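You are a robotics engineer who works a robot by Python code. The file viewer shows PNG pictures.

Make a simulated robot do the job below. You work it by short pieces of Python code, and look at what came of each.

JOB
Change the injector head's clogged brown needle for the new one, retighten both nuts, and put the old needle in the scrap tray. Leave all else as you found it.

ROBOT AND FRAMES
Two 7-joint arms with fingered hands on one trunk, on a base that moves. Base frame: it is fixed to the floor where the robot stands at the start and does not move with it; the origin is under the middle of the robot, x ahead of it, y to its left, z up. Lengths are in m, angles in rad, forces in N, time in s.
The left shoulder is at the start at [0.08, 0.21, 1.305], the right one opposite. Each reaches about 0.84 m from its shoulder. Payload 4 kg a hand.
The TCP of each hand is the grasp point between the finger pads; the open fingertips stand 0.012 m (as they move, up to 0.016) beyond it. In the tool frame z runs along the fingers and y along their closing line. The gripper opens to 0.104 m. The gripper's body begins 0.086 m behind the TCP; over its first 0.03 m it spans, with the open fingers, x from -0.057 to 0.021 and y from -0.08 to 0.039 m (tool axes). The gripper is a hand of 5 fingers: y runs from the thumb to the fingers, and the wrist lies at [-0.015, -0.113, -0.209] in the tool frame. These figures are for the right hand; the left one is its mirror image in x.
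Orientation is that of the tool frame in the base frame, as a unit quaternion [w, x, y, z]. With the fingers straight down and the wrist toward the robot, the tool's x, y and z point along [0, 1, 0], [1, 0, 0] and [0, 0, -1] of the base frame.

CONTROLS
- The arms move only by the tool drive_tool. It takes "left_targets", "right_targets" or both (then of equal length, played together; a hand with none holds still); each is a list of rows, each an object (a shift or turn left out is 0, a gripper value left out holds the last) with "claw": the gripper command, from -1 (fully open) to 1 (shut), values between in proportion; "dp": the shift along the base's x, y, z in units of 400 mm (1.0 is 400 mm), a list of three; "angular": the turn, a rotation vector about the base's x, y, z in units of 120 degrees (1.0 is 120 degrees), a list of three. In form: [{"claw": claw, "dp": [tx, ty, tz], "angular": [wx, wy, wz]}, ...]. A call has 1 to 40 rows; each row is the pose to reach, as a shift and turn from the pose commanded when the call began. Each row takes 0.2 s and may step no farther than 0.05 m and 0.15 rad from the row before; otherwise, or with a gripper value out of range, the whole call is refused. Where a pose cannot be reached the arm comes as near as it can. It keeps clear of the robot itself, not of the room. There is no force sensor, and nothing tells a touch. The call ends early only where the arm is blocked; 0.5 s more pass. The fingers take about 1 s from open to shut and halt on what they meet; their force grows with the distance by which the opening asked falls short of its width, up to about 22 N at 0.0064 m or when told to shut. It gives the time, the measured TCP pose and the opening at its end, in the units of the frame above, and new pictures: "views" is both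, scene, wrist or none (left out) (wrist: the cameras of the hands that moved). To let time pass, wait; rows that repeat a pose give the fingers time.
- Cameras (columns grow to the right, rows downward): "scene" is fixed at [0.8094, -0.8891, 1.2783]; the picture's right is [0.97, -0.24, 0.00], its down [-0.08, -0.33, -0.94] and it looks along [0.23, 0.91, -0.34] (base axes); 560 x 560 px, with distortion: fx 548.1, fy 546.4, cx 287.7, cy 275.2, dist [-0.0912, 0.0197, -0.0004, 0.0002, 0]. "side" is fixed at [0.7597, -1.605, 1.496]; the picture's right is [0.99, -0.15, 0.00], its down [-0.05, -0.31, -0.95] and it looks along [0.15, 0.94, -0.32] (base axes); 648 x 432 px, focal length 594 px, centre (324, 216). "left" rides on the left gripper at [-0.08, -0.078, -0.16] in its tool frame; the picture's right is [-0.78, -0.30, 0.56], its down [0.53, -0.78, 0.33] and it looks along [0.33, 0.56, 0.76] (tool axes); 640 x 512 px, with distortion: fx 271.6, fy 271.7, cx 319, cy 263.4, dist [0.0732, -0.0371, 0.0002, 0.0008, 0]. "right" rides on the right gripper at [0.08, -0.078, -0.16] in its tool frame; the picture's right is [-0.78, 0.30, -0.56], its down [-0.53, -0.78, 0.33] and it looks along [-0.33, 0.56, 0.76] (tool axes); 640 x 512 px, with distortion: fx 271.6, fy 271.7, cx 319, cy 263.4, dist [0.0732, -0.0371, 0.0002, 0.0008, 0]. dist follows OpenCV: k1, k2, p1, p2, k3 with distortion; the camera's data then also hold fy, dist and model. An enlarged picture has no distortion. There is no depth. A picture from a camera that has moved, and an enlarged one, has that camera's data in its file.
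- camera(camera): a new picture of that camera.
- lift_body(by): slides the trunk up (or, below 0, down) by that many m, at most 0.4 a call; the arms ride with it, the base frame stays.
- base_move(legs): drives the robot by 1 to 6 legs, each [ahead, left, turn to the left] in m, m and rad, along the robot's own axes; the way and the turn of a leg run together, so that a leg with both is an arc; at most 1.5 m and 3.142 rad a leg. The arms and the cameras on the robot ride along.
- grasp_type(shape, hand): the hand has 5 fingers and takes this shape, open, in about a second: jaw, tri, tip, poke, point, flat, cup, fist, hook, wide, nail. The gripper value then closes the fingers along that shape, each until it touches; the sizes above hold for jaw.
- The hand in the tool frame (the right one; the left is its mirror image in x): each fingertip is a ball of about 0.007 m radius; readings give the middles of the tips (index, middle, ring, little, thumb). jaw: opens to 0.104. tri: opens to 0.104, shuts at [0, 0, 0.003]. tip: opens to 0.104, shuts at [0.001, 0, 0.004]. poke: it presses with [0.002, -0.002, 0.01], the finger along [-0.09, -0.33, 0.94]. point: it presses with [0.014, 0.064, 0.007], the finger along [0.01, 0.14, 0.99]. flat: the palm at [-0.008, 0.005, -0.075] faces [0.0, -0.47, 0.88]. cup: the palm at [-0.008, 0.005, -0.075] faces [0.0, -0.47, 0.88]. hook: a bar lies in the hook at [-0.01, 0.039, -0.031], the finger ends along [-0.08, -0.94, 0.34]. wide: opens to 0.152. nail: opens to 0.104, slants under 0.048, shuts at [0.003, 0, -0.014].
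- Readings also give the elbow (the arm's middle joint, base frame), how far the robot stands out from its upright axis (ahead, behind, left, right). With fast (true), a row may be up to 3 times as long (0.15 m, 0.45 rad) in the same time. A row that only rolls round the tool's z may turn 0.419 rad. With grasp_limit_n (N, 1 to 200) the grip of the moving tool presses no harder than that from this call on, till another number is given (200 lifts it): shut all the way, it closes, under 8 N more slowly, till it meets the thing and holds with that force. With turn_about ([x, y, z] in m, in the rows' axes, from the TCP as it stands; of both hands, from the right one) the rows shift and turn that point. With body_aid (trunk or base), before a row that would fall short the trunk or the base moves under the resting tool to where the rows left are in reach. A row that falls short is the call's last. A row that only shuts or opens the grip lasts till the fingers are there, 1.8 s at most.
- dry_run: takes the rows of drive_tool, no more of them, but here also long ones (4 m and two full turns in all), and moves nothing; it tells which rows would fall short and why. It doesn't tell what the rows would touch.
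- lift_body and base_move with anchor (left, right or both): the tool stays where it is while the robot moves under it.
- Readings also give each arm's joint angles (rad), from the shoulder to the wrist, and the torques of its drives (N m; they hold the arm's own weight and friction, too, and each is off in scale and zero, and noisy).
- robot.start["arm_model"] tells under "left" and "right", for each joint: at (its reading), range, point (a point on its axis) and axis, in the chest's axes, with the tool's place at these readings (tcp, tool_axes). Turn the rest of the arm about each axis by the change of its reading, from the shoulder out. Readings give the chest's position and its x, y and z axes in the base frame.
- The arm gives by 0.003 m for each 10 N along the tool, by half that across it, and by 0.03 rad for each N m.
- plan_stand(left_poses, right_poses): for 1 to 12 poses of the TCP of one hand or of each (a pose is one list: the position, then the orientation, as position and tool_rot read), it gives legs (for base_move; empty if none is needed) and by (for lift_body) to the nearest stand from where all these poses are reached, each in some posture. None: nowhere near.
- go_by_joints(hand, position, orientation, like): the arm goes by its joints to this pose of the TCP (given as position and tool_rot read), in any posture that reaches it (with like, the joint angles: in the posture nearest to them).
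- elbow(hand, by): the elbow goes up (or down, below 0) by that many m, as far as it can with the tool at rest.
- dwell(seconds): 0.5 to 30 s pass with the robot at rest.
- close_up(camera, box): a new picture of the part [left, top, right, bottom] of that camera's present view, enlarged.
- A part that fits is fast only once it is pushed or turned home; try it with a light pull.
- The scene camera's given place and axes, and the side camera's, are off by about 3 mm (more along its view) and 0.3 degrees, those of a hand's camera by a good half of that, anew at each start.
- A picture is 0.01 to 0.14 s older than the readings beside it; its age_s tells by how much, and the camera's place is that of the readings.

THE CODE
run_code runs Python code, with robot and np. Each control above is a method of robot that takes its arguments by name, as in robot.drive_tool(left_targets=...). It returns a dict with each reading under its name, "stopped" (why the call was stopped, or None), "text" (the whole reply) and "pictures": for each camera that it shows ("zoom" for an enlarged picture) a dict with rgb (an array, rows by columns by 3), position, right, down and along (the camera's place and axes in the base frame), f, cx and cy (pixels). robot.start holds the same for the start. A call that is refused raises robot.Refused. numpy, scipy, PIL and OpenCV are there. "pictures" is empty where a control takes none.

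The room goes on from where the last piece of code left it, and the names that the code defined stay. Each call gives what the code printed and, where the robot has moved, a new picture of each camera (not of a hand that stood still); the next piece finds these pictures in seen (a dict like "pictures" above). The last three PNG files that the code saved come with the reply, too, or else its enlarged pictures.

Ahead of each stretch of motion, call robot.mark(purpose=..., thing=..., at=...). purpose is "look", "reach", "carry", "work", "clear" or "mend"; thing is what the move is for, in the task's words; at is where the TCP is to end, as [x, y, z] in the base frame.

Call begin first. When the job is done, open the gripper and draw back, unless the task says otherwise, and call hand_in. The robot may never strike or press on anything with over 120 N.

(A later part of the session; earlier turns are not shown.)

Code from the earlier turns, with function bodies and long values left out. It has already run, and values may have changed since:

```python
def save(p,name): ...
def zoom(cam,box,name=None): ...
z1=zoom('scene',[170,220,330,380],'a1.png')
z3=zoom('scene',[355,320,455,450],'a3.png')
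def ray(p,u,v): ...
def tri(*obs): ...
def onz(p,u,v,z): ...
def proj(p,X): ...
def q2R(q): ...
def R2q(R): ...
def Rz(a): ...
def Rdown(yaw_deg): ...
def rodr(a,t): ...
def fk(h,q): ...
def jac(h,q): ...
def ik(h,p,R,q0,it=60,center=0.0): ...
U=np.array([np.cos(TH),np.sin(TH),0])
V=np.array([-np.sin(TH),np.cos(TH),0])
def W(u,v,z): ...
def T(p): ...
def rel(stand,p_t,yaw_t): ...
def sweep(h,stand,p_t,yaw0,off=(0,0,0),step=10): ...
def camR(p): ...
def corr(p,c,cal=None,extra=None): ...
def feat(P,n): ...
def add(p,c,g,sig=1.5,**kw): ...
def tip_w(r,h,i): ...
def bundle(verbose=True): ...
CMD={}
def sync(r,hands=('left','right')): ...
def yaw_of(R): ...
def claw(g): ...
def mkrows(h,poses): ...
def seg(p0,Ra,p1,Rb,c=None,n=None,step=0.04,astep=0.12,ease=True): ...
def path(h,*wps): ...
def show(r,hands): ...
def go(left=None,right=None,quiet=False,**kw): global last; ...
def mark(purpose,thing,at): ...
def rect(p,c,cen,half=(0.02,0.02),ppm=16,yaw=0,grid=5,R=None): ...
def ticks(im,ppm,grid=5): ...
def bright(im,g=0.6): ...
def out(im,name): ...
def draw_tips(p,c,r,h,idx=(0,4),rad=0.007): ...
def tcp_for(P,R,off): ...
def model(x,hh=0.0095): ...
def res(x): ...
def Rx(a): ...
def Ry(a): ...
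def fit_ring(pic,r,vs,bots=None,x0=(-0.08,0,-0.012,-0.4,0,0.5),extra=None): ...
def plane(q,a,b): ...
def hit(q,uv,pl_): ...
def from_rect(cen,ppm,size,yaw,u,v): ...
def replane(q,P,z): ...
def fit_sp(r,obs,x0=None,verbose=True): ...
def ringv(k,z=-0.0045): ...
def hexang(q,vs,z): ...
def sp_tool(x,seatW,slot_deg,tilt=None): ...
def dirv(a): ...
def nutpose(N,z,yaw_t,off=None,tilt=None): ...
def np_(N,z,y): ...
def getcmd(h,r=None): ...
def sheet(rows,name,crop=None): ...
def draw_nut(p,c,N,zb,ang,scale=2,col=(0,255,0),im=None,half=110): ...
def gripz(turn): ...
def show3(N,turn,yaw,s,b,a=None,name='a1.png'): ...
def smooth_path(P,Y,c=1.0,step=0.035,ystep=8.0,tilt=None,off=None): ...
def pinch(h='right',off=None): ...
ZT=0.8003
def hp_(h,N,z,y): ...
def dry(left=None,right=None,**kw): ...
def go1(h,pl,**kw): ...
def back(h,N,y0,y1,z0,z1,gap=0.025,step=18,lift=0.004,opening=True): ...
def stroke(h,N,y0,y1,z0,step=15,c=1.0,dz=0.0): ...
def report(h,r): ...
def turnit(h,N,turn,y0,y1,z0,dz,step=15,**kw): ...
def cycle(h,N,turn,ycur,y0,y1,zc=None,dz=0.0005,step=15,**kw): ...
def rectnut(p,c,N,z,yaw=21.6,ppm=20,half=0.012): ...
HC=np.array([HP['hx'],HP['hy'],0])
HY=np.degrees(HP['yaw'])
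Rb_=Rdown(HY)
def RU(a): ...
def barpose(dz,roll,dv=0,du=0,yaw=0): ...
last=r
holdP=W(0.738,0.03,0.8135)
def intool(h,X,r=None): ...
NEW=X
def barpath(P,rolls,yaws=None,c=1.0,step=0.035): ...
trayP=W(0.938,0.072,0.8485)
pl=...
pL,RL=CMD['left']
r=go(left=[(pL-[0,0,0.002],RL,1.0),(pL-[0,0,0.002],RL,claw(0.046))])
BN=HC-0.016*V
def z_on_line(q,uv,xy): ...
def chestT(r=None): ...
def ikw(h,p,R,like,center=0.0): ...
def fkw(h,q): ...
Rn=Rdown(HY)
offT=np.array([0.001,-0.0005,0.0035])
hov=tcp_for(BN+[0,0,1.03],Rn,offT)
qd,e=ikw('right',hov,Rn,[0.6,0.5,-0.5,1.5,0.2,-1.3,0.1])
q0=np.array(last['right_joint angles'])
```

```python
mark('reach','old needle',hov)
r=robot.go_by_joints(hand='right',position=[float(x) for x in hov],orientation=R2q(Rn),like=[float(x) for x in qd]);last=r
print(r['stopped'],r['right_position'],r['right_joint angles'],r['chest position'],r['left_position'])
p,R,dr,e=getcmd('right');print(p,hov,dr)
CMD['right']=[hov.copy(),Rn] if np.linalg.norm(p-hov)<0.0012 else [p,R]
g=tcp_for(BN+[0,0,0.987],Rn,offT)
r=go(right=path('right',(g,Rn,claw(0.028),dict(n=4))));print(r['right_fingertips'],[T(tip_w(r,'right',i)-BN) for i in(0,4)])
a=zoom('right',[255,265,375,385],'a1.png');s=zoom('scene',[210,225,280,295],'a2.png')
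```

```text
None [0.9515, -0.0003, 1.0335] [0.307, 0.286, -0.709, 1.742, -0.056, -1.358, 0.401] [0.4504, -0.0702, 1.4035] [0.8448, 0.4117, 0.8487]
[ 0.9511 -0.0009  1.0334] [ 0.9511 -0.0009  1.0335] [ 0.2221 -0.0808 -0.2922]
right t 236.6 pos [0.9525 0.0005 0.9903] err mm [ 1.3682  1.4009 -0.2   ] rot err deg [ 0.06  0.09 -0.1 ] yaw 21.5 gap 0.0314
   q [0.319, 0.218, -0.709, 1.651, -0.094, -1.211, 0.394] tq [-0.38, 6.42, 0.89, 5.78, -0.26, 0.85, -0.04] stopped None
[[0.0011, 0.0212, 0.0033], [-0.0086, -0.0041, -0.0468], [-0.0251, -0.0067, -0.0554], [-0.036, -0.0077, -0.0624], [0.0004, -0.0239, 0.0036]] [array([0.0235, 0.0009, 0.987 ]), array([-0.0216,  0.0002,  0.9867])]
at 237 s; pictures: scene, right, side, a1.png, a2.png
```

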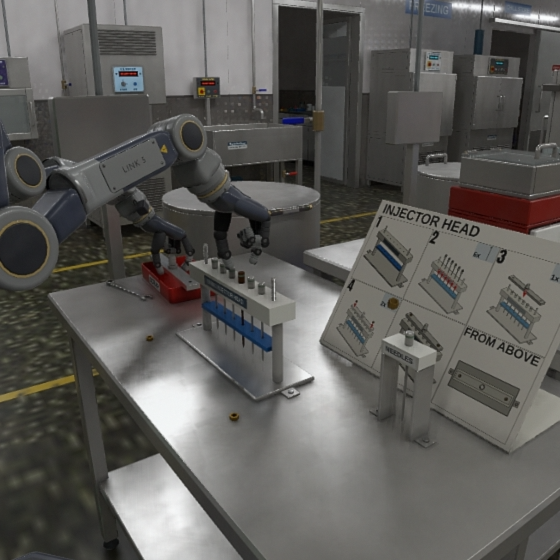

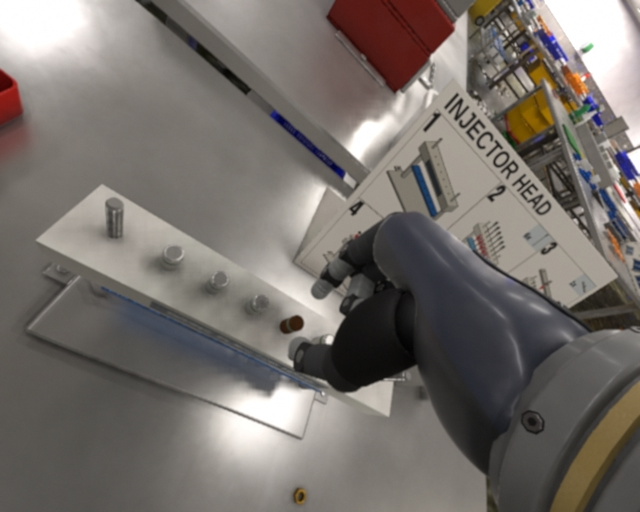

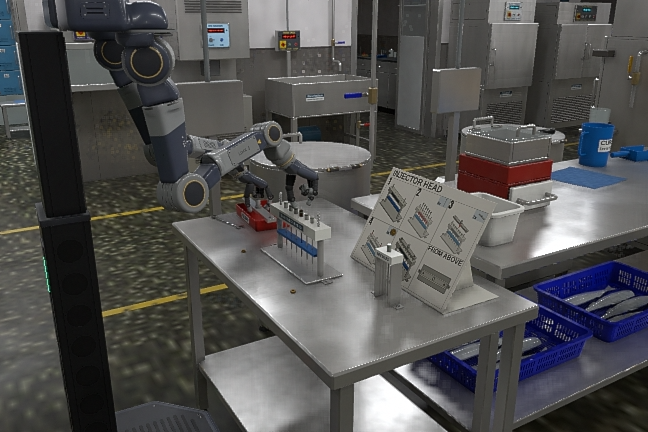

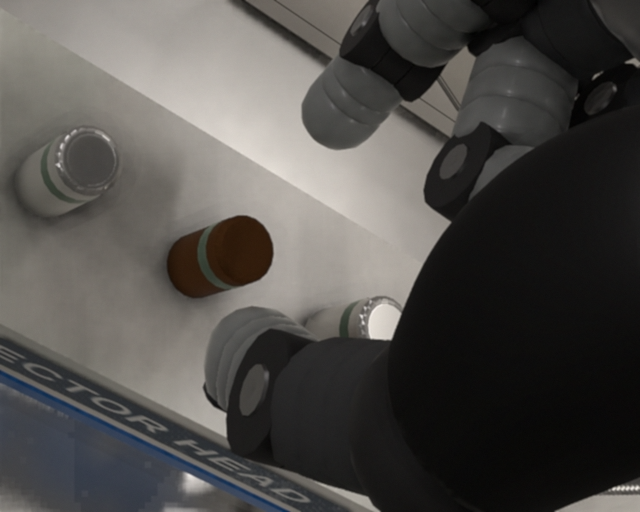

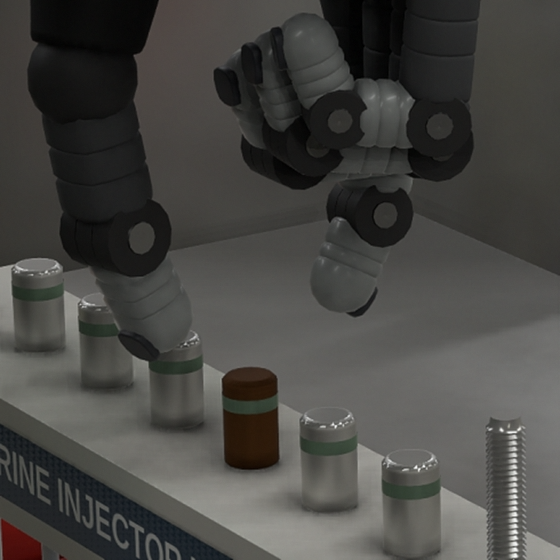

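```python
X,rs=tri((corr(a,'right'),245,249),(corr(s,'scene'),250,375));print(T(X-BN),rs,T(onz(corr(a,'right'),245,249,0.9703)-BN),T(onz(corr(a,'right'),88,160,0.9703)-BN))
offT=np.array([0.001,-0.0012,0.0035])
g=tcp_for(BN+[0,0,0.9618]-0.0007*U,Rn,offT)
mark('reach','old needle',g)
r=go(right=path('right',(g,Rn,claw(0.025),dict(n=3))));print(r['right_fingertips'],[T(tip_w(r,'right',i)-BN) for i in(0,4)])
a0=zoom('right',[270,265,370,365])
r=go(right=[(g,Rn,1.0)],grasp_limit_n=5);print(r['right_fingertips'],[T(tip_w(r,'right',i)-BN) for i in(0,4)])
a1_=zoom('right',[270,265,370,365]);s=zoom('scene',[210,235,280,305])
sheet([(a0,a1_,s)],'a1.png');rGripOld=r
```

```text
[-0.0004 -0.0014  0.9709] [0.3, 0.3] [ 0.0002 -0.0018  0.9703] [0.     0.0305 0.9703]
right t 237.8 pos [0.9507 0.0004 0.9658] err mm [-0.4313  1.2997  0.5   ] rot err deg [ 0.06  0.09 -0.1 ] yaw 21.5 gap 0.0248
   q [0.323, 0.185, -0.707, 1.592, -0.115, -1.127, 0.396] tq [0.24, 5.94, 1.0, 5.72, -0.33, 0.89, 0.02] stopped None
[[0.0005, 0.0195, 0.0042], [-0.0086, -0.0041, -0.0468], [-0.0251, -0.0067, -0.0554], [-0.036, -0.0077, -0.0624], [0.0003, -0.0205, 0.0028]] [array([0.0201, 0.0009, 0.9616]), array([-0.0199,  0.0007,  0.963 ])]
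right t 239.3 pos [0.9503 0.0003 0.9657] err mm [-0.8313  1.1997  0.4   ] rot err deg [ 0.06  0.09 -0.1 ] yaw 21.5 gap 0.0084
   q [0.323, 0.185, -0.707, 1.593, -0.115, -1.127, 0.396] tq [-0.52, 7.15, 0.73, 5.35, -0.24, 1.09, -0.02] stopped None
[[0.0004, 0.0113, 0.004], [-0.0086, -0.0039, -0.0509], [-0.025, -0.0071, -0.0596], [-0.0363, -0.0068, -0.0657], [-0.0001, -0.0105, 0.0029]] [array([0.0115, 0.0008, 0.9617]), array([-0.0103,  0.0003,  0.9628])]
at 239 s; pictures: scene, right, side, a1.png
```

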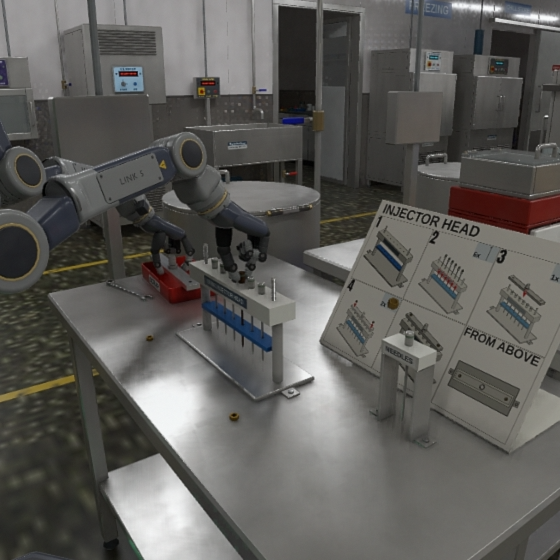

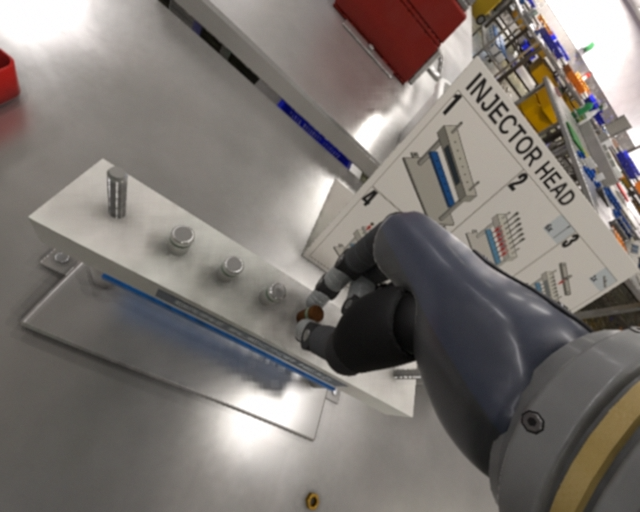

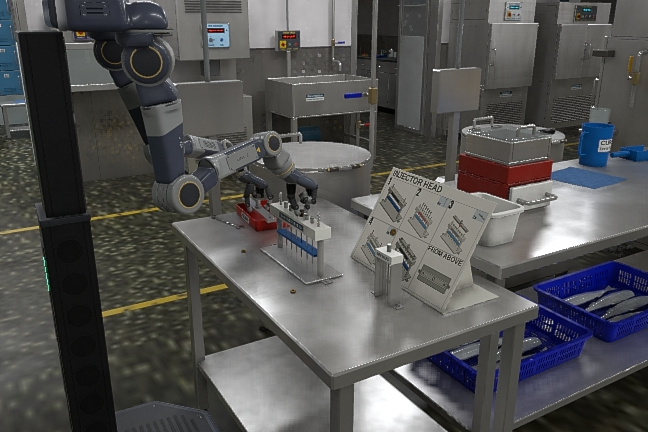

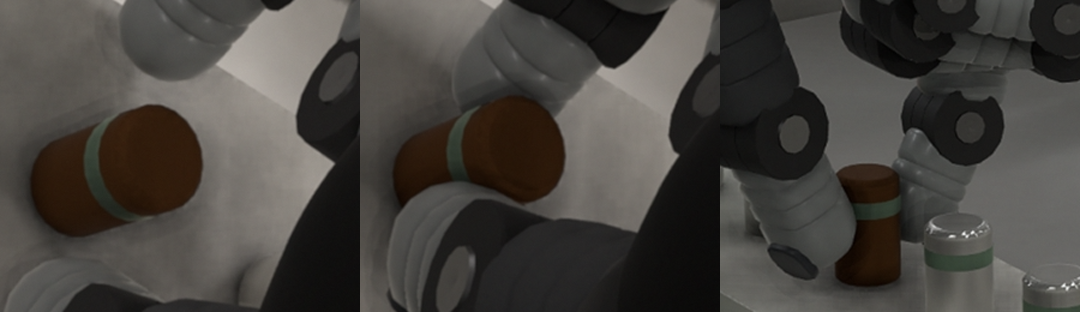

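```python
X=onz(corr(a1_,'right'),303.3,246.8,0.9703);print(intool('right',X),T(X-BN))
X=onz(corr(a0,'right'),(152/1.2+170),(157/1.2+126),0.9703);print(intool('right',X),T(X-BN))
out(np.hstack([draw_tips(a0,'right',rGripOld,'right'),draw_tips(a1_,'right',rGripOld,'right')]),'a1.png')
```

```text
[-0.0014  0.0005 -0.0046] [ 0.0007 -0.001   0.9703]
[-0.001  -0.0008 -0.0046] [-0.0006 -0.0006  0.9703]
at 239 s; pictures: a1.png
```

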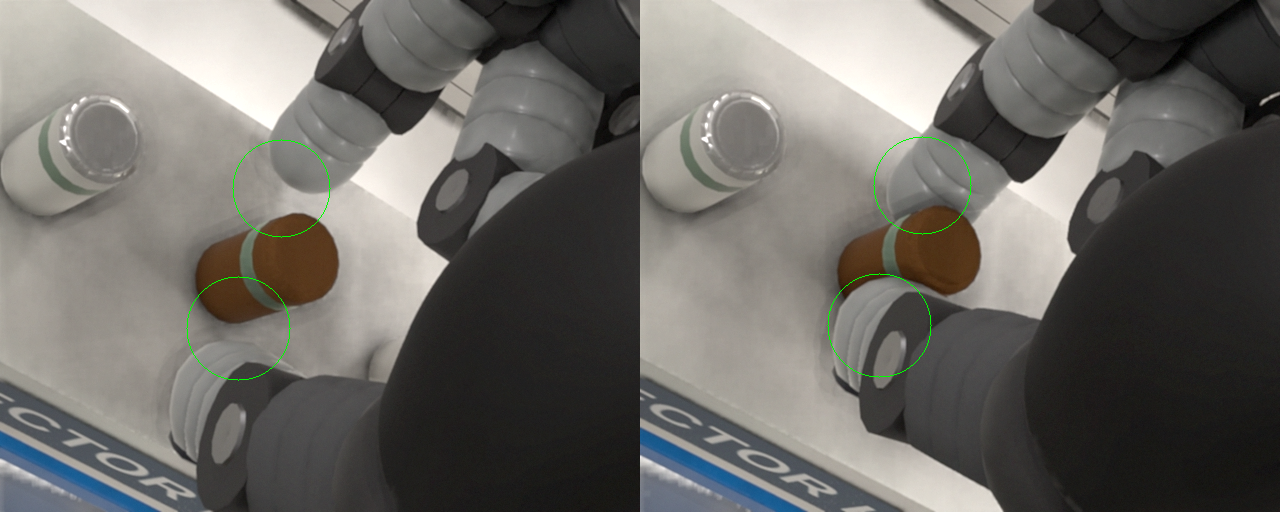

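```python
gOld=g.copy()
zs=[0.004,0.012,0.028,0.05,0.075,0.10,0.122,0.138,0.146]
mark('work','old needle',g+[0,0,zs[-1]])
r=go(right=[(g+[0,0,z],Rn,1.0) for z in zs]);print(r['right_fingertips'])
a=zoom('right',[190,275,350,403],'a1.png');s=zoom('scene',[185,165,305,300],'a2.png')
```

```text
right t 242.2 pos [0.9496 0.0002 1.1106] err mm [-1.5313  1.0997 -0.7   ] rot err deg [ 0.06  0.09 -0.1 ] yaw 21.5 gap 0.0081
   q [0.23, 0.454, -0.641, 1.859, 0.024, -1.623, 0.419] tq [0.18, 8.43, 1.35, 4.59, -0.37, 0.98, -0.01] stopped None
[[0.0004, 0.0113, 0.004], [-0.0084, -0.0013, -0.0567], [-0.024, -0.0055, -0.064], [-0.0365, -0.0064, -0.0689], [-0.0001, -0.0105, 0.0029]]
at 242 s; pictures: scene, right, side, a1.png, a2.png
```

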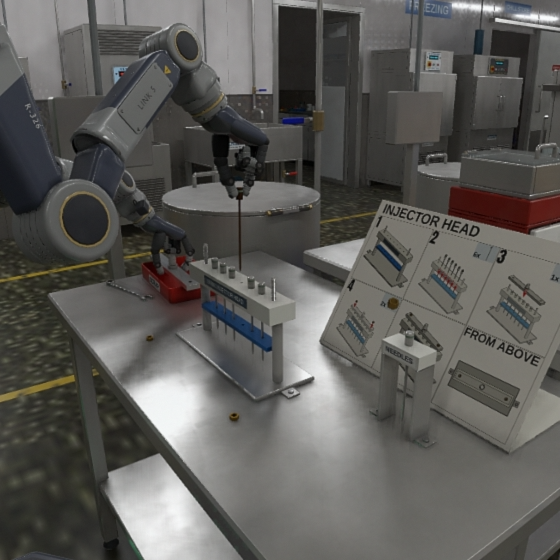

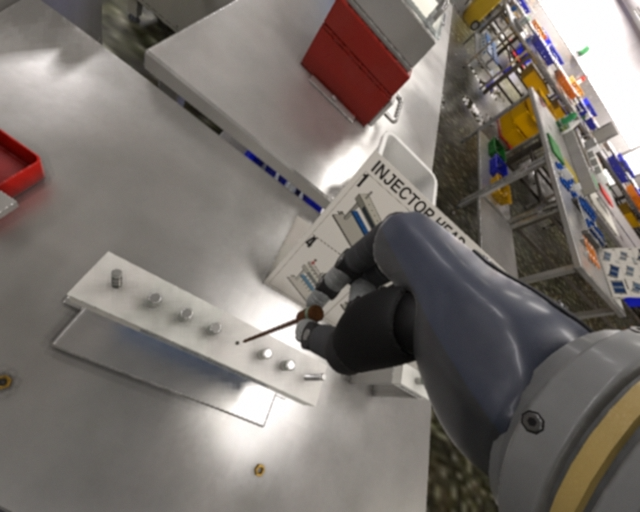

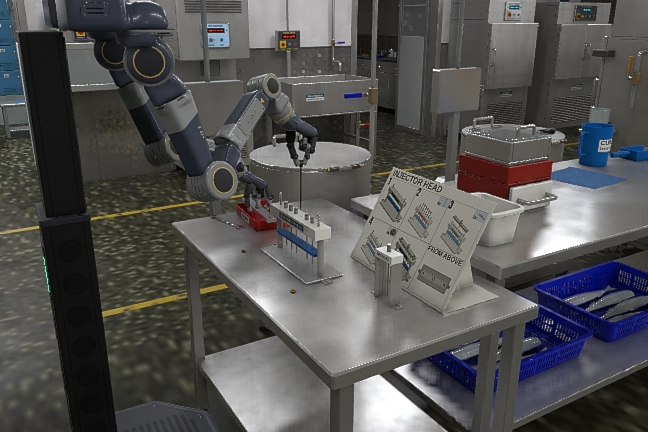

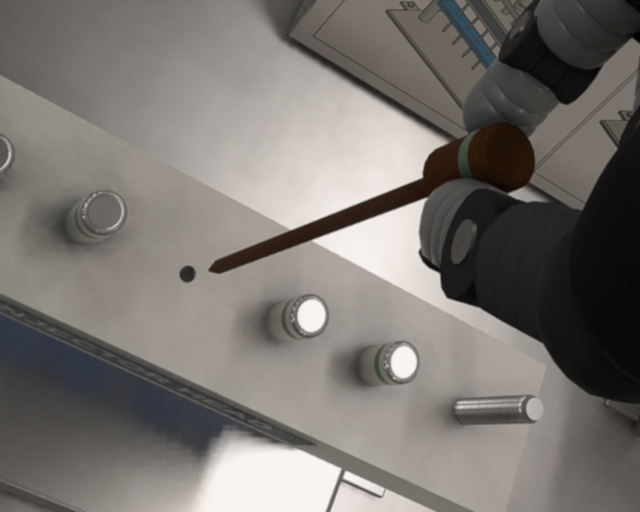

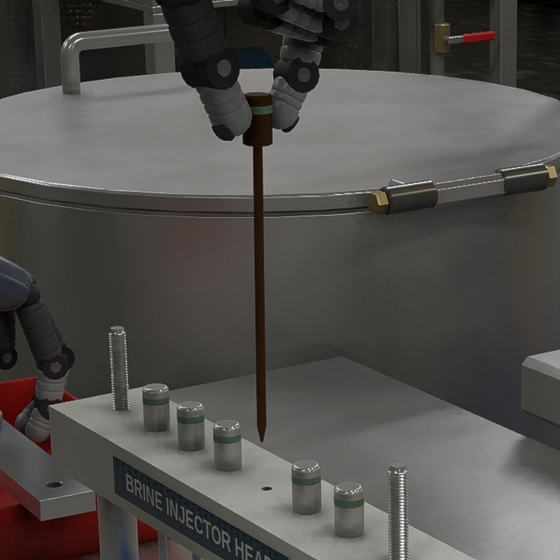

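```python
holeObs=(a,s)
HOLE,rs=tri((corr(a,'right'),187,274),(corr(s,'scene'),267,488));print('hole',HOLE,T(HOLE-BN),rs)
X,rs=tri((corr(a,'right'),210,270),(corr(s,'scene'),262,443));print('tip',T(X-BN),intool('right',X),rs)
def tiltpose(P,yaw_t,tilt,off=None,c=1.0):
    R=Rdown(yaw_t+21.6)@Ry(tilt);return tcp_for(P,R,offT if off is None else off),R,c
def curve(ways,step=0.035,astep=7.0):
    from scipy.interpolate import PchipInterpolator
    A=np.array([np.r_[w[0],w[1:]] for w in ways],float)
    d=np.maximum(np.maximum(np.linalg.norm(np.diff(A[:,:3],axis=0),axis=1)/step,np.linalg.norm(np.diff(A[:,3:],axis=0),axis=1)/astep),1.0);s=np.r_[0,np.cumsum(d)]
    f=PchipInterpolator(s,A);n=int(np.ceil(s[-1]))
    while True:
        Q=f(np.linspace(0,s[-1],n+1))
        if np.linalg.norm(np.diff(Q[:,:3],axis=0),axis=1).max()<min(0.047,step*1.35) and np.linalg.norm(np.diff(Q[:,3:],axis=0),axis=1).max()<8.3: return Q[1:]
        n+=1
c0=pinch('right',offT);Ln=0.1378
Tp=W(0.805,-0.255,ZT+0.001);dn=Rdown(-15+21.6)[:,0]
def arc(a): return Tp-dn*Ln*np.sin(np.radians(a))+[0,0,Ln*np.cos(np.radians(a))]
ways=[(c0,0,0),(c0-0.045*U+[0,0,0.002],0,2),(W(0.775,-0.36,1.04),-8,22),(arc(52)+[0,0,0.04],-15,48),(arc(52)+[0,0,0.006],-15,52)]
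pl=[tiltpose(q[:3],q[3],q[4]) for q in curve(ways)]
print(len(pl),dry(right=pl))
for p,R,c in pl: print(T(p+R@np.array([0,0,0.1413])),end=' ')
```

```text
hole [ 0.9504 -0.0011  0.9509] [-0.0003 -0.0009  0.9509] [0.1, 0.1]
tip [-0.0018 -0.0009  0.9713] [-0.0018 -0.0011  0.1393] [0.3, 0.3]
10 every row is in reach
[ 0.8505 -0.3461  0.972 ] [ 0.8243 -0.3416  0.9684] [ 0.8003 -0.3322  0.9505] [ 0.7851 -0.3197  0.9272] [ 0.7842 -0.3064  0.9071] [ 0.7893 -0.2928  0.889 ] [ 0.7955 -0.2801  0.8708] [ 0.8012 -0.2694  0.852 ] [ 0.8046 -0.2613  0.8313] [ 0.806  -0.2559  0.8065]
at 242 s; pictures: scene, side
```

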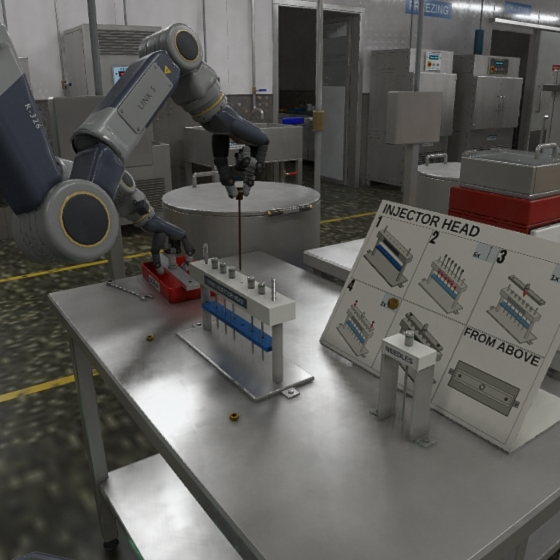

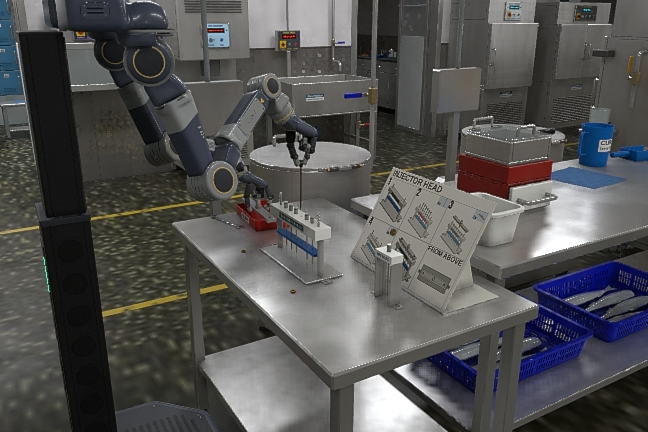

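```python
mark('carry','old needle',pl[-1][0])
r=go(right=pl);print(r['right_fingertips'])
a=zoom('right',[190,275,350,403],'a1.png');s=zoom('scene',[130,290,290,430],'a2.png')
```

```text
right t 244.7 pos [ 0.8567 -0.0544  0.8929] err mm [ 0.1955 -1.0953 -0.605 ] rot err deg [-0.14  0.02  0.18] yaw 6.8 gap 0.0081
   q [0.586, -0.307, -0.155, 1.417, 1.208, -0.876, -0.63] tq [0.56, 0.95, -0.16, 5.64, 0.89, -0.21, -0.06] stopped None
[[0.0004, 0.0113, 0.004], [-0.0084, -0.0013, -0.0567], [-0.024, -0.0055, -0.064], [-0.0365, -0.0064, -0.0689], [-0.0001, -0.0105, 0.0029]]
at 245 s; pictures: scene, right, side, a1.png, a2.png
```

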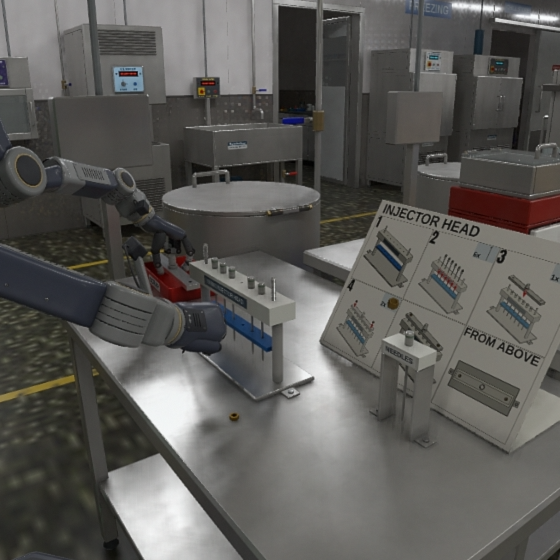

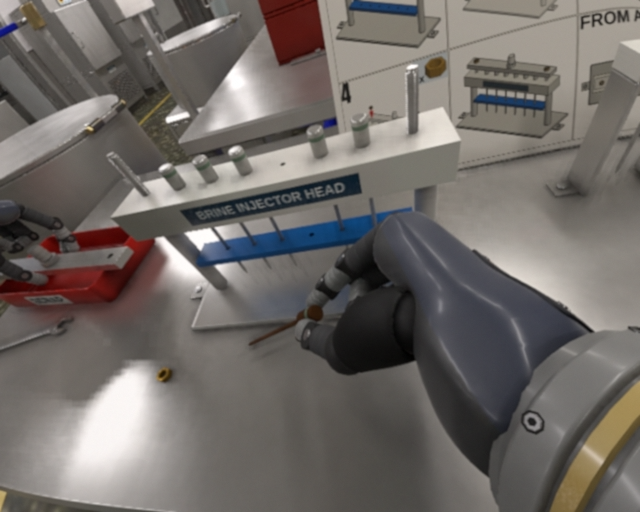

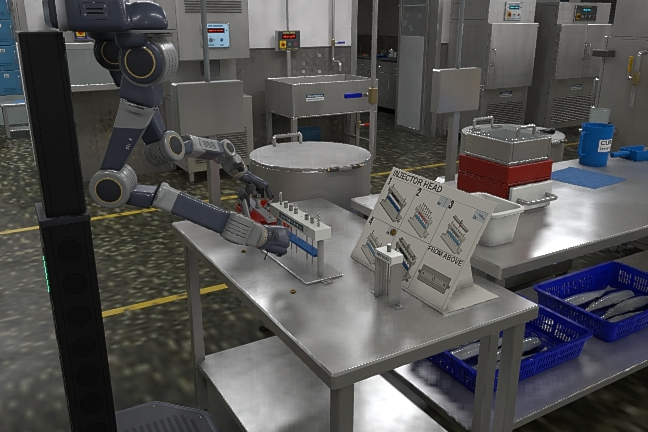

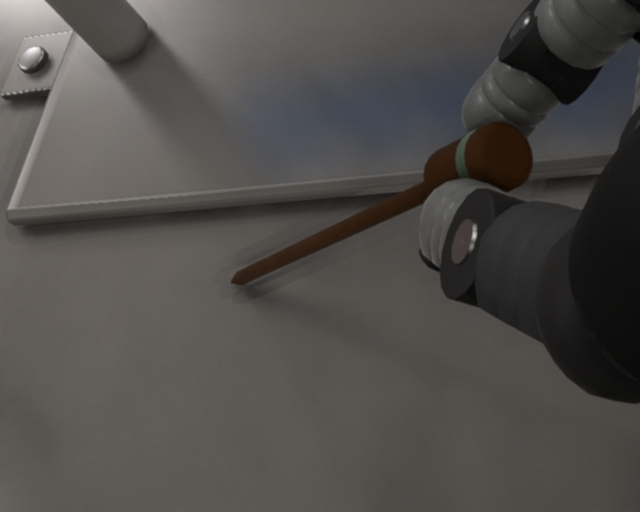

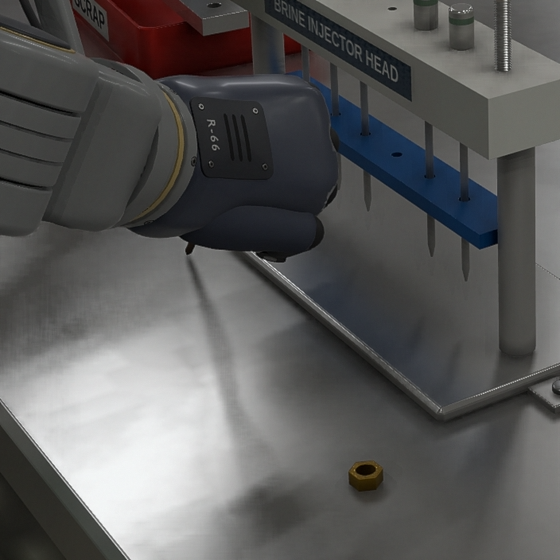

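```python
ways=[(pinch('right',offT),-15,52),(arc(62),-15,48),(arc(74),-15,40),(arc(83),-15,33),(arc(86.2),-15,30)]
pl=[tiltpose(q[:3],q[3],q[4]) for q in curve(ways,step=0.015)]
print(len(pl),dry(right=pl),arc(86.2))
mark('carry','old needle',pl[-1][0])
r=go(right=pl);print(r['right_fingertips'],[tip_w(r,'right',i) for i in(0,4)])
a=zoom('right',[130,200,380,400],'a1.png')
```

```text
7 every row is in reach [ 0.8582 -0.0788  0.8104]
right t 246.5 pos [ 0.8597 -0.0793  0.8117] err mm [-0.0402  1.9696 -1.2636] rot err deg [-0.22  0.02 -0.13] yaw 6.5 gap 0.0077
   q [0.553, -0.286, -0.243, 1.314, 0.883, -0.552, -0.597] tq [-0.15, 1.9, -0.03, 5.64, 0.47, 0.25, -0.07] stopped None
[[0.0009, 0.0086, 0.0033], [-0.0084, -0.0013, -0.0567], [-0.024, -0.0055, -0.064], [-0.0365, -0.0064, -0.0689], [0.0013, -0.0079, 0.0028]] [array([ 0.868 , -0.0759,  0.8093]), array([ 0.8516, -0.0777,  0.8099])]
at 246 s; pictures: scene, right, side, a1.png
```

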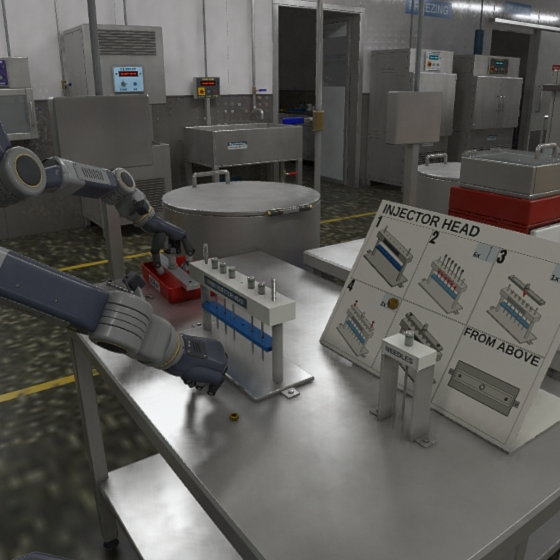

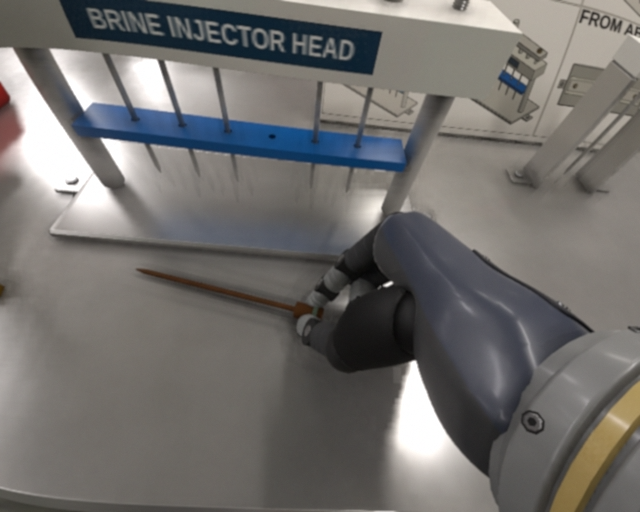

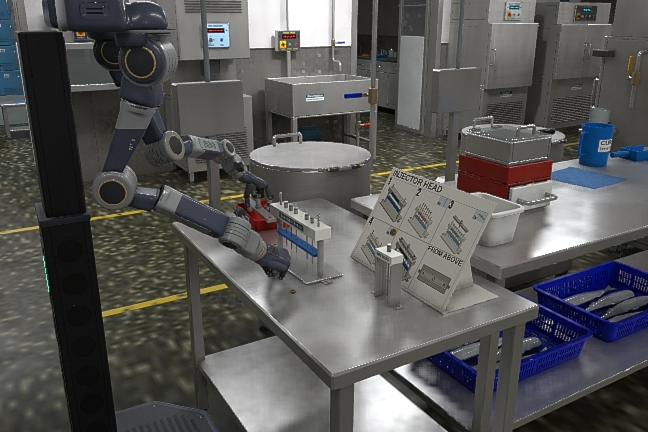

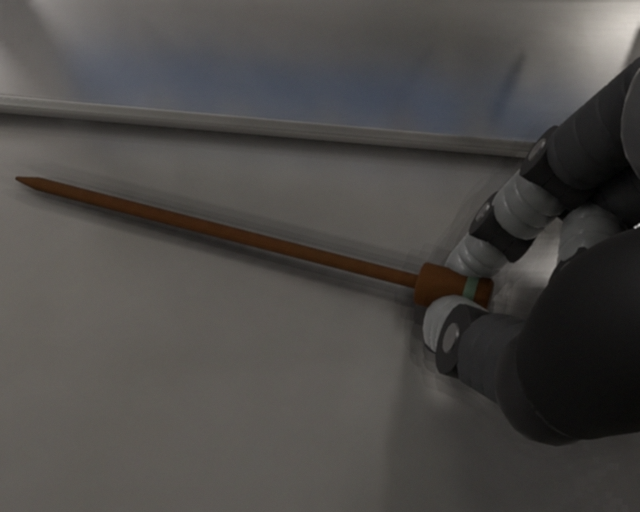

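```python
pR,RR_=CMD['right']
mark('clear','old needle',pR+[0,0,0.03])
r=go(right=[(pR,RR_,claw(0.018))]);a=zoom('right',[130,200,380,400])
r=go(right=[(pR,RR_,claw(0.03))]+[(pR+[0,0,z],RR_,claw(0.03)) for z in(0.01,0.03)]);b=zoom('right',[100,200,380,424])
out(np.hstack([a['rgb'],b['rgb']]),'a1.png')
s=zoom('scene',[150,320,280,450],'a2.png')
```

```text
right t 247.8 pos [ 0.86   -0.0796  0.812 ] err mm [ 0.2598  1.6696 -0.9636] rot err deg [-0.22  0.02 -0.13] yaw 6.5 gap 0.0205
   q [0.553, -0.286, -0.243, 1.314, 0.883, -0.553, -0.597] tq [0.15, 1.12, -0.11, 5.29, 0.42, 0.28, -0.03] stopped None
right t 249.4 pos [ 0.858  -0.0827  0.8426] err mm [-1.7402 -1.4304 -0.3636] rot err deg [-0.14  0.1  -0.11] yaw 6.5 gap 0.0269
   q [0.564, -0.332, -0.241, 1.45, 0.771, -0.62, -0.482] tq [-0.65, 1.31, -0.88, 5.04, 0.63, 0.34, -0.11] stopped None
at 249 s; pictures: scene, right, side, a1.png, a2.png
```

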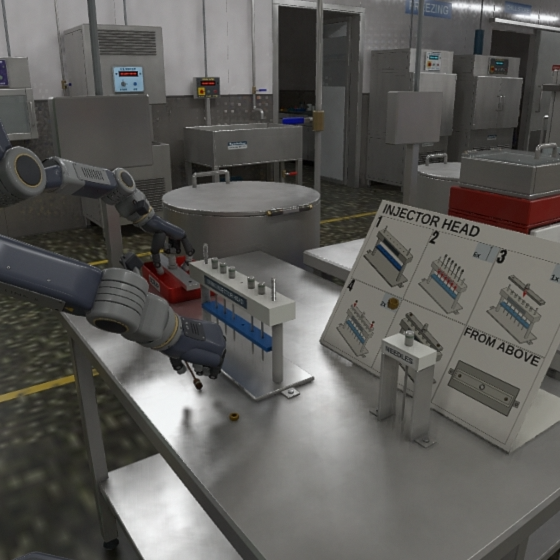

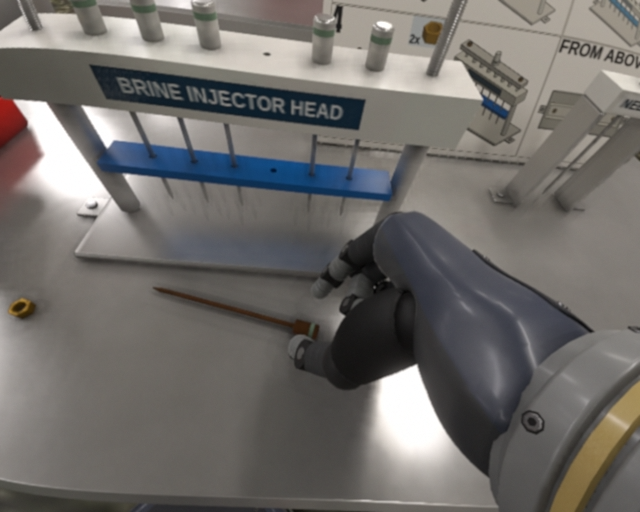

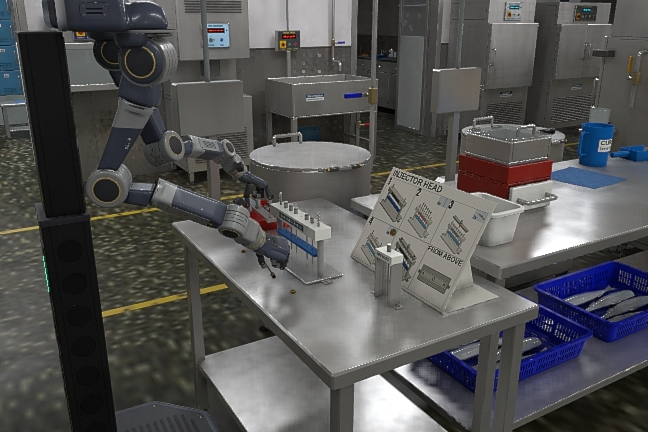

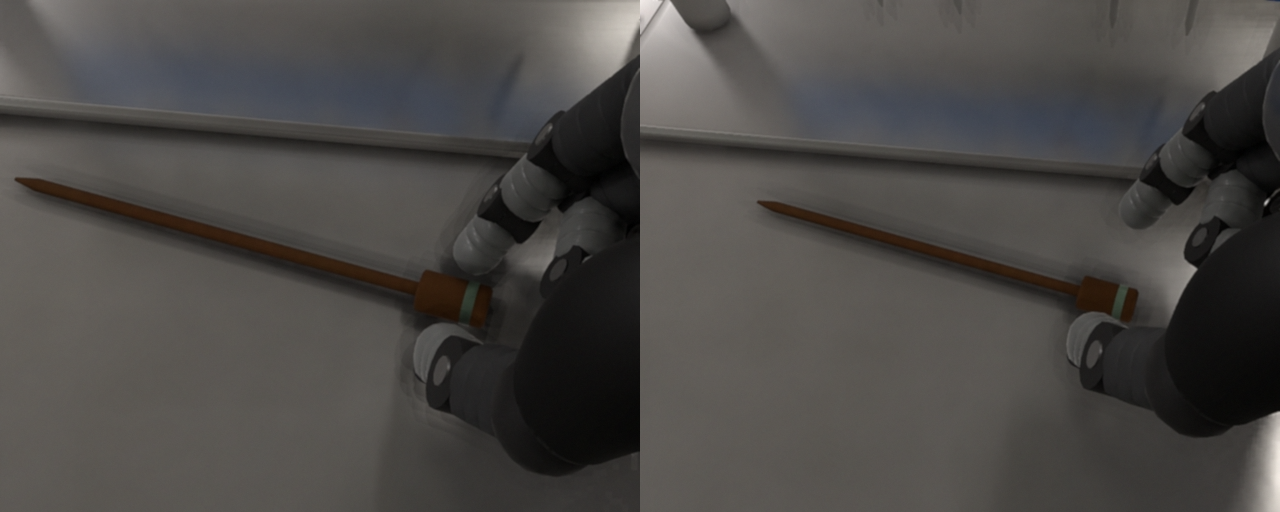

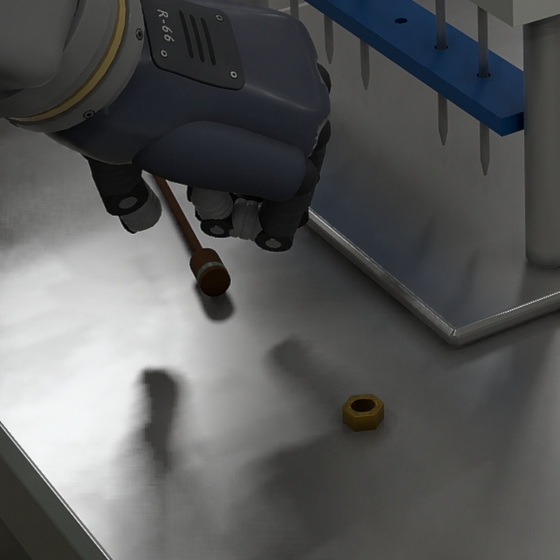

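```python
c0=pinch('right',offT);NWt=T(NEW)
ways=[(c0,-15,30),(W(0.77,-0.47,0.93),-10,18),(W(0.86,-0.62,1.005),-3,4),(W(NWt[0],NWt[1],0.99),0,0),(W(NWt[0],NWt[1],0.972),0,0)]
pl=[tiltpose(q[:3],q[3],q[4],c=claw(0.028)) for q in curve(ways)]
print(len(pl),dry(right=pl))
mark('reach','new needle',pl[-1][0])
r=go(right=pl);print(r['right_fingertips'],[T(tip_w(r,'right',i)-NEW) for i in(0,4)])
a=zoom('right',[255,265,375,385],'a1.png');s=zoom('scene',[370,290,450,370],'a2.png')
```

```text
14 every row is in reach
right t 252.9 pos [ 1.1428 -0.2659  0.9758] err mm [ 0.783  -1.4593  0.3   ] rot err deg [-0.13  0.22  0.32] yaw 21.9 gap 0.0258
   q [0.562, 0.616, -0.086, 1.016, 0.4, -1.08, -0.609] tq [0.05, 11.95, 0.62, 5.49, 0.43, 0.78, 0.0] stopped None
[[0.0002, 0.0223, 0.0041], [-0.0086, -0.0046, -0.0474], [-0.025, -0.0063, -0.056], [-0.0366, -0.0079, -0.0631], [0.0001, -0.0223, 0.0028]] [array([ 0.0237, -0.0023,  0.0163]), array([-0.0209, -0.0027,  0.0178])]
at 253 s; pictures: scene, right, side, a1.png, a2.png
```

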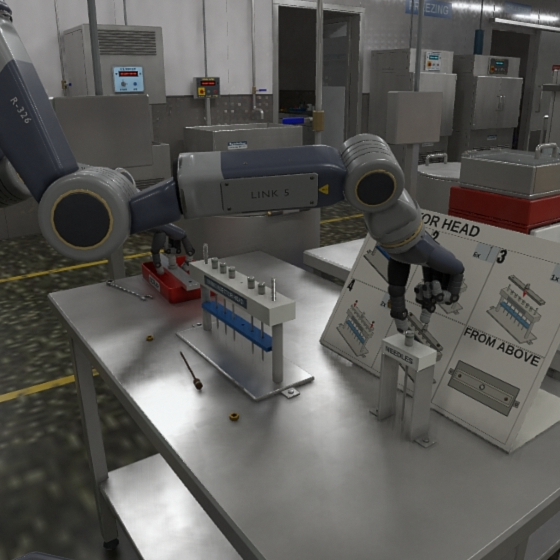

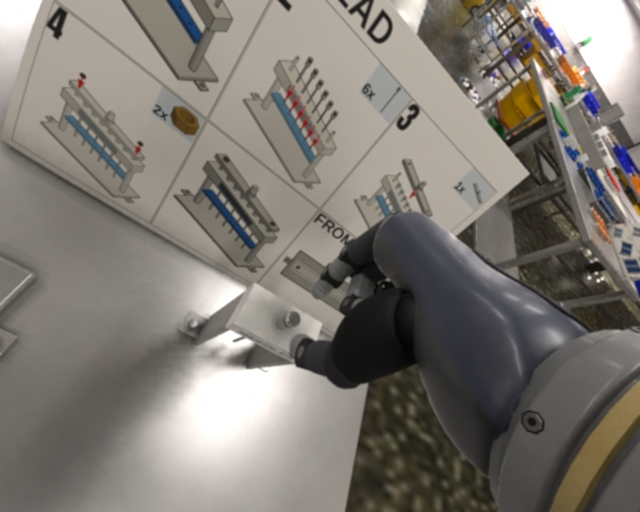

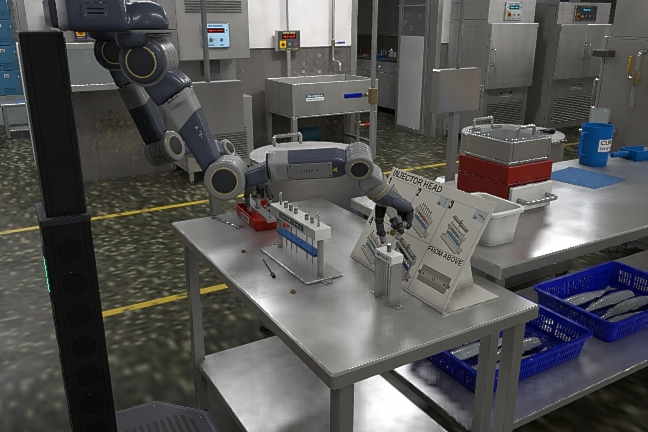

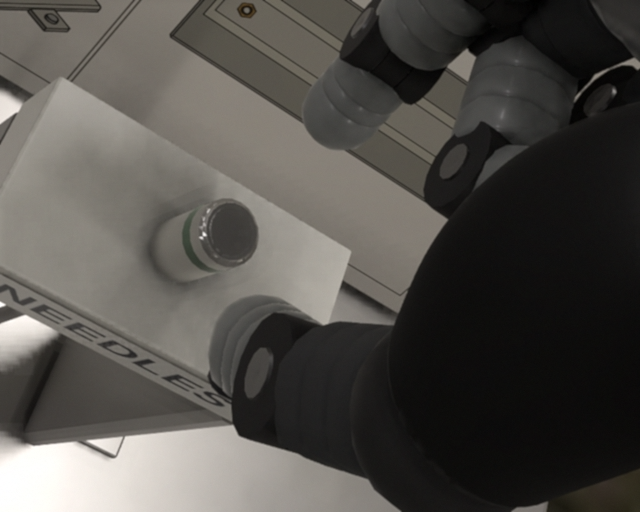

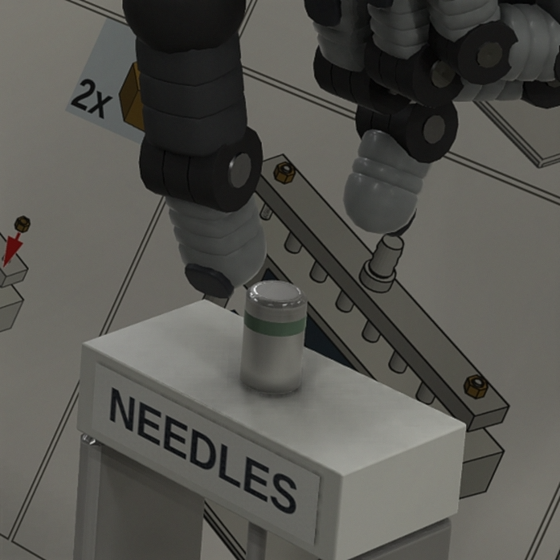

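```python
X,rs=tri((corr(a,'right'),231,232),(corr(s,'scene'),276,292));print(T(X),rs,intool('right',X))
Xh=onz(corr(a,'right'),231,232,X[2]);print(T(Xh))
err=np.array(last['right_position'])-CMD['right'][0]
g=Xh-Rn@np.array([-0.0008,-0.0005,-0.0046])-0.6*err*[1,1,0]
mark('reach','new needle',g)
r=go(right=path('right',(g,Rn,claw(0.025),dict(n=3))))
a0=zoom('right',[270,265,370,365]);out(a0['rgb'],'a1.png')
print('predicted pixel',proj(corr(a0,'right'),Xh),' old needle was at',(152/1.2+170),(157/1.2+126))
```

```text
[ 0.9645 -0.6643  0.9564] [0.9, 0.9] [ 0.002  -0.0013  0.0194]
[ 0.9654 -0.6649  0.9564]
right t 253.9 pos [ 1.1427 -0.2637  0.951 ] err mm [ 1.1211 -0.6475 -0.7698] rot err deg [-0.13  0.22  0.31] yaw 21.9 gap 0.0231
   q [0.553, 0.604, -0.084, 0.953, 0.412, -1.011, -0.634] tq [0.02, 12.45, 0.69, 5.79, 0.47, 0.83, 0.0] stopped None
predicted pixel [305.4916 264.6447]  old needle was at 296.6666666666667 256.83333333333337
at 254 s; pictures: scene, right, side, a1.png
```

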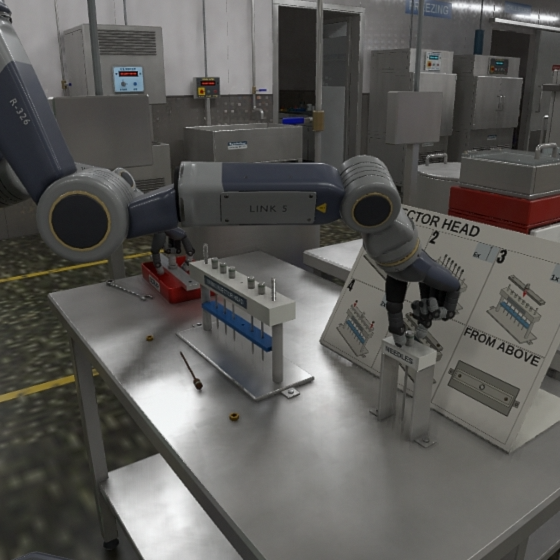

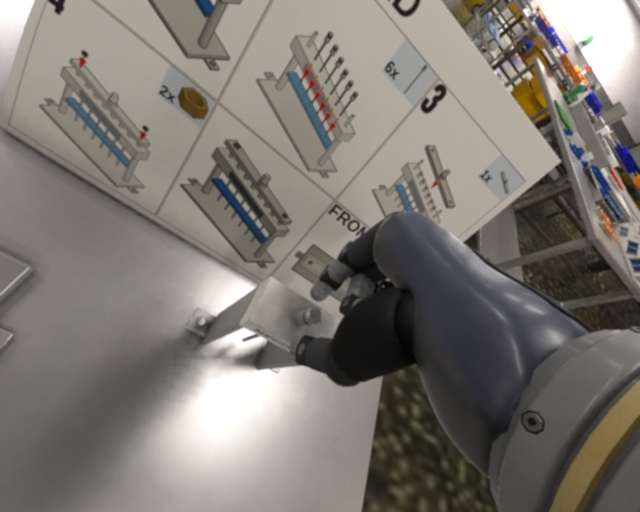

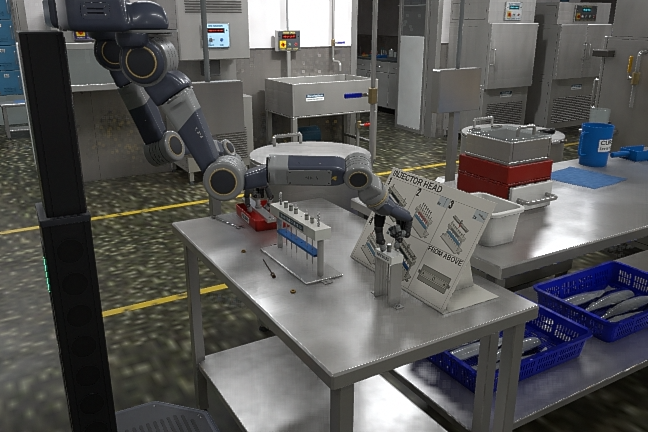

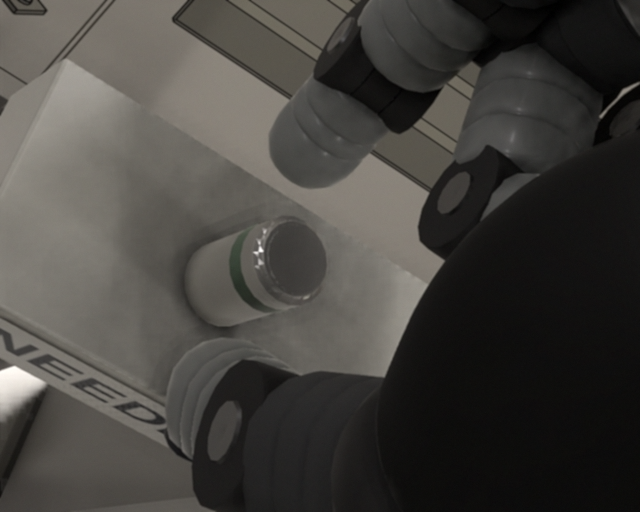

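```python
mark('reach','new needle',g)
r=go(right=[(g,Rn,1.0)],grasp_limit_n=6);print(r['right_fingertips'])
a1_=zoom('right',[270,265,370,365])
mark('carry','new needle',g+[0,0,0.146])
r=go(right=[(g+[0,0,z],Rn,1.0) for z in [0.004,0.012,0.028,0.05,0.075,0.10,0.122,0.138,0.146]]);print(r['right_fingertips'])
a=zoom('right',[190,275,350,403],'a1.png');s=zoom('scene',[340,200,490,350],'a2.png')
```

```text
right t 255.2 pos [ 1.1428 -0.2639  0.9511] err mm [ 1.2211 -0.8475 -0.6698] rot err deg [-0.13  0.22  0.31] yaw 21.9 gap 0.0056
   q [0.555, 0.604, -0.084, 0.955, 0.412, -1.009, -0.634] tq [-0.2, 12.0, 0.48, 5.94, 0.41, 0.73, -0.06] stopped None
[[0.001, 0.0086, 0.0054], [-0.0087, -0.0041, -0.0512], [-0.0239, -0.0072, -0.0593], [-0.0362, -0.0074, -0.0653], [0.0001, -0.0122, 0.0028]]
right t 257.4 pos [ 1.1409 -0.2629  1.0974] err mm [-0.6789  0.1525 -0.3698] rot err deg [-0.13  0.22  0.31] yaw 21.9 gap 0.0056
   q [0.579, 0.738, -0.117, 1.255, 0.38, -1.41, -0.456] tq [-0.22, 13.29, 0.94, 5.15, 0.4, 0.82, -0.04] stopped None
[[0.0016, 0.0101, 0.0048], [-0.0084, -0.0016, -0.0578], [-0.0252, -0.0049, -0.0651], [-0.0364, -0.0056, -0.0693], [0.0001, -0.0122, 0.0028]]
at 257 s; pictures: scene, right, side, a1.png, a2.png
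```

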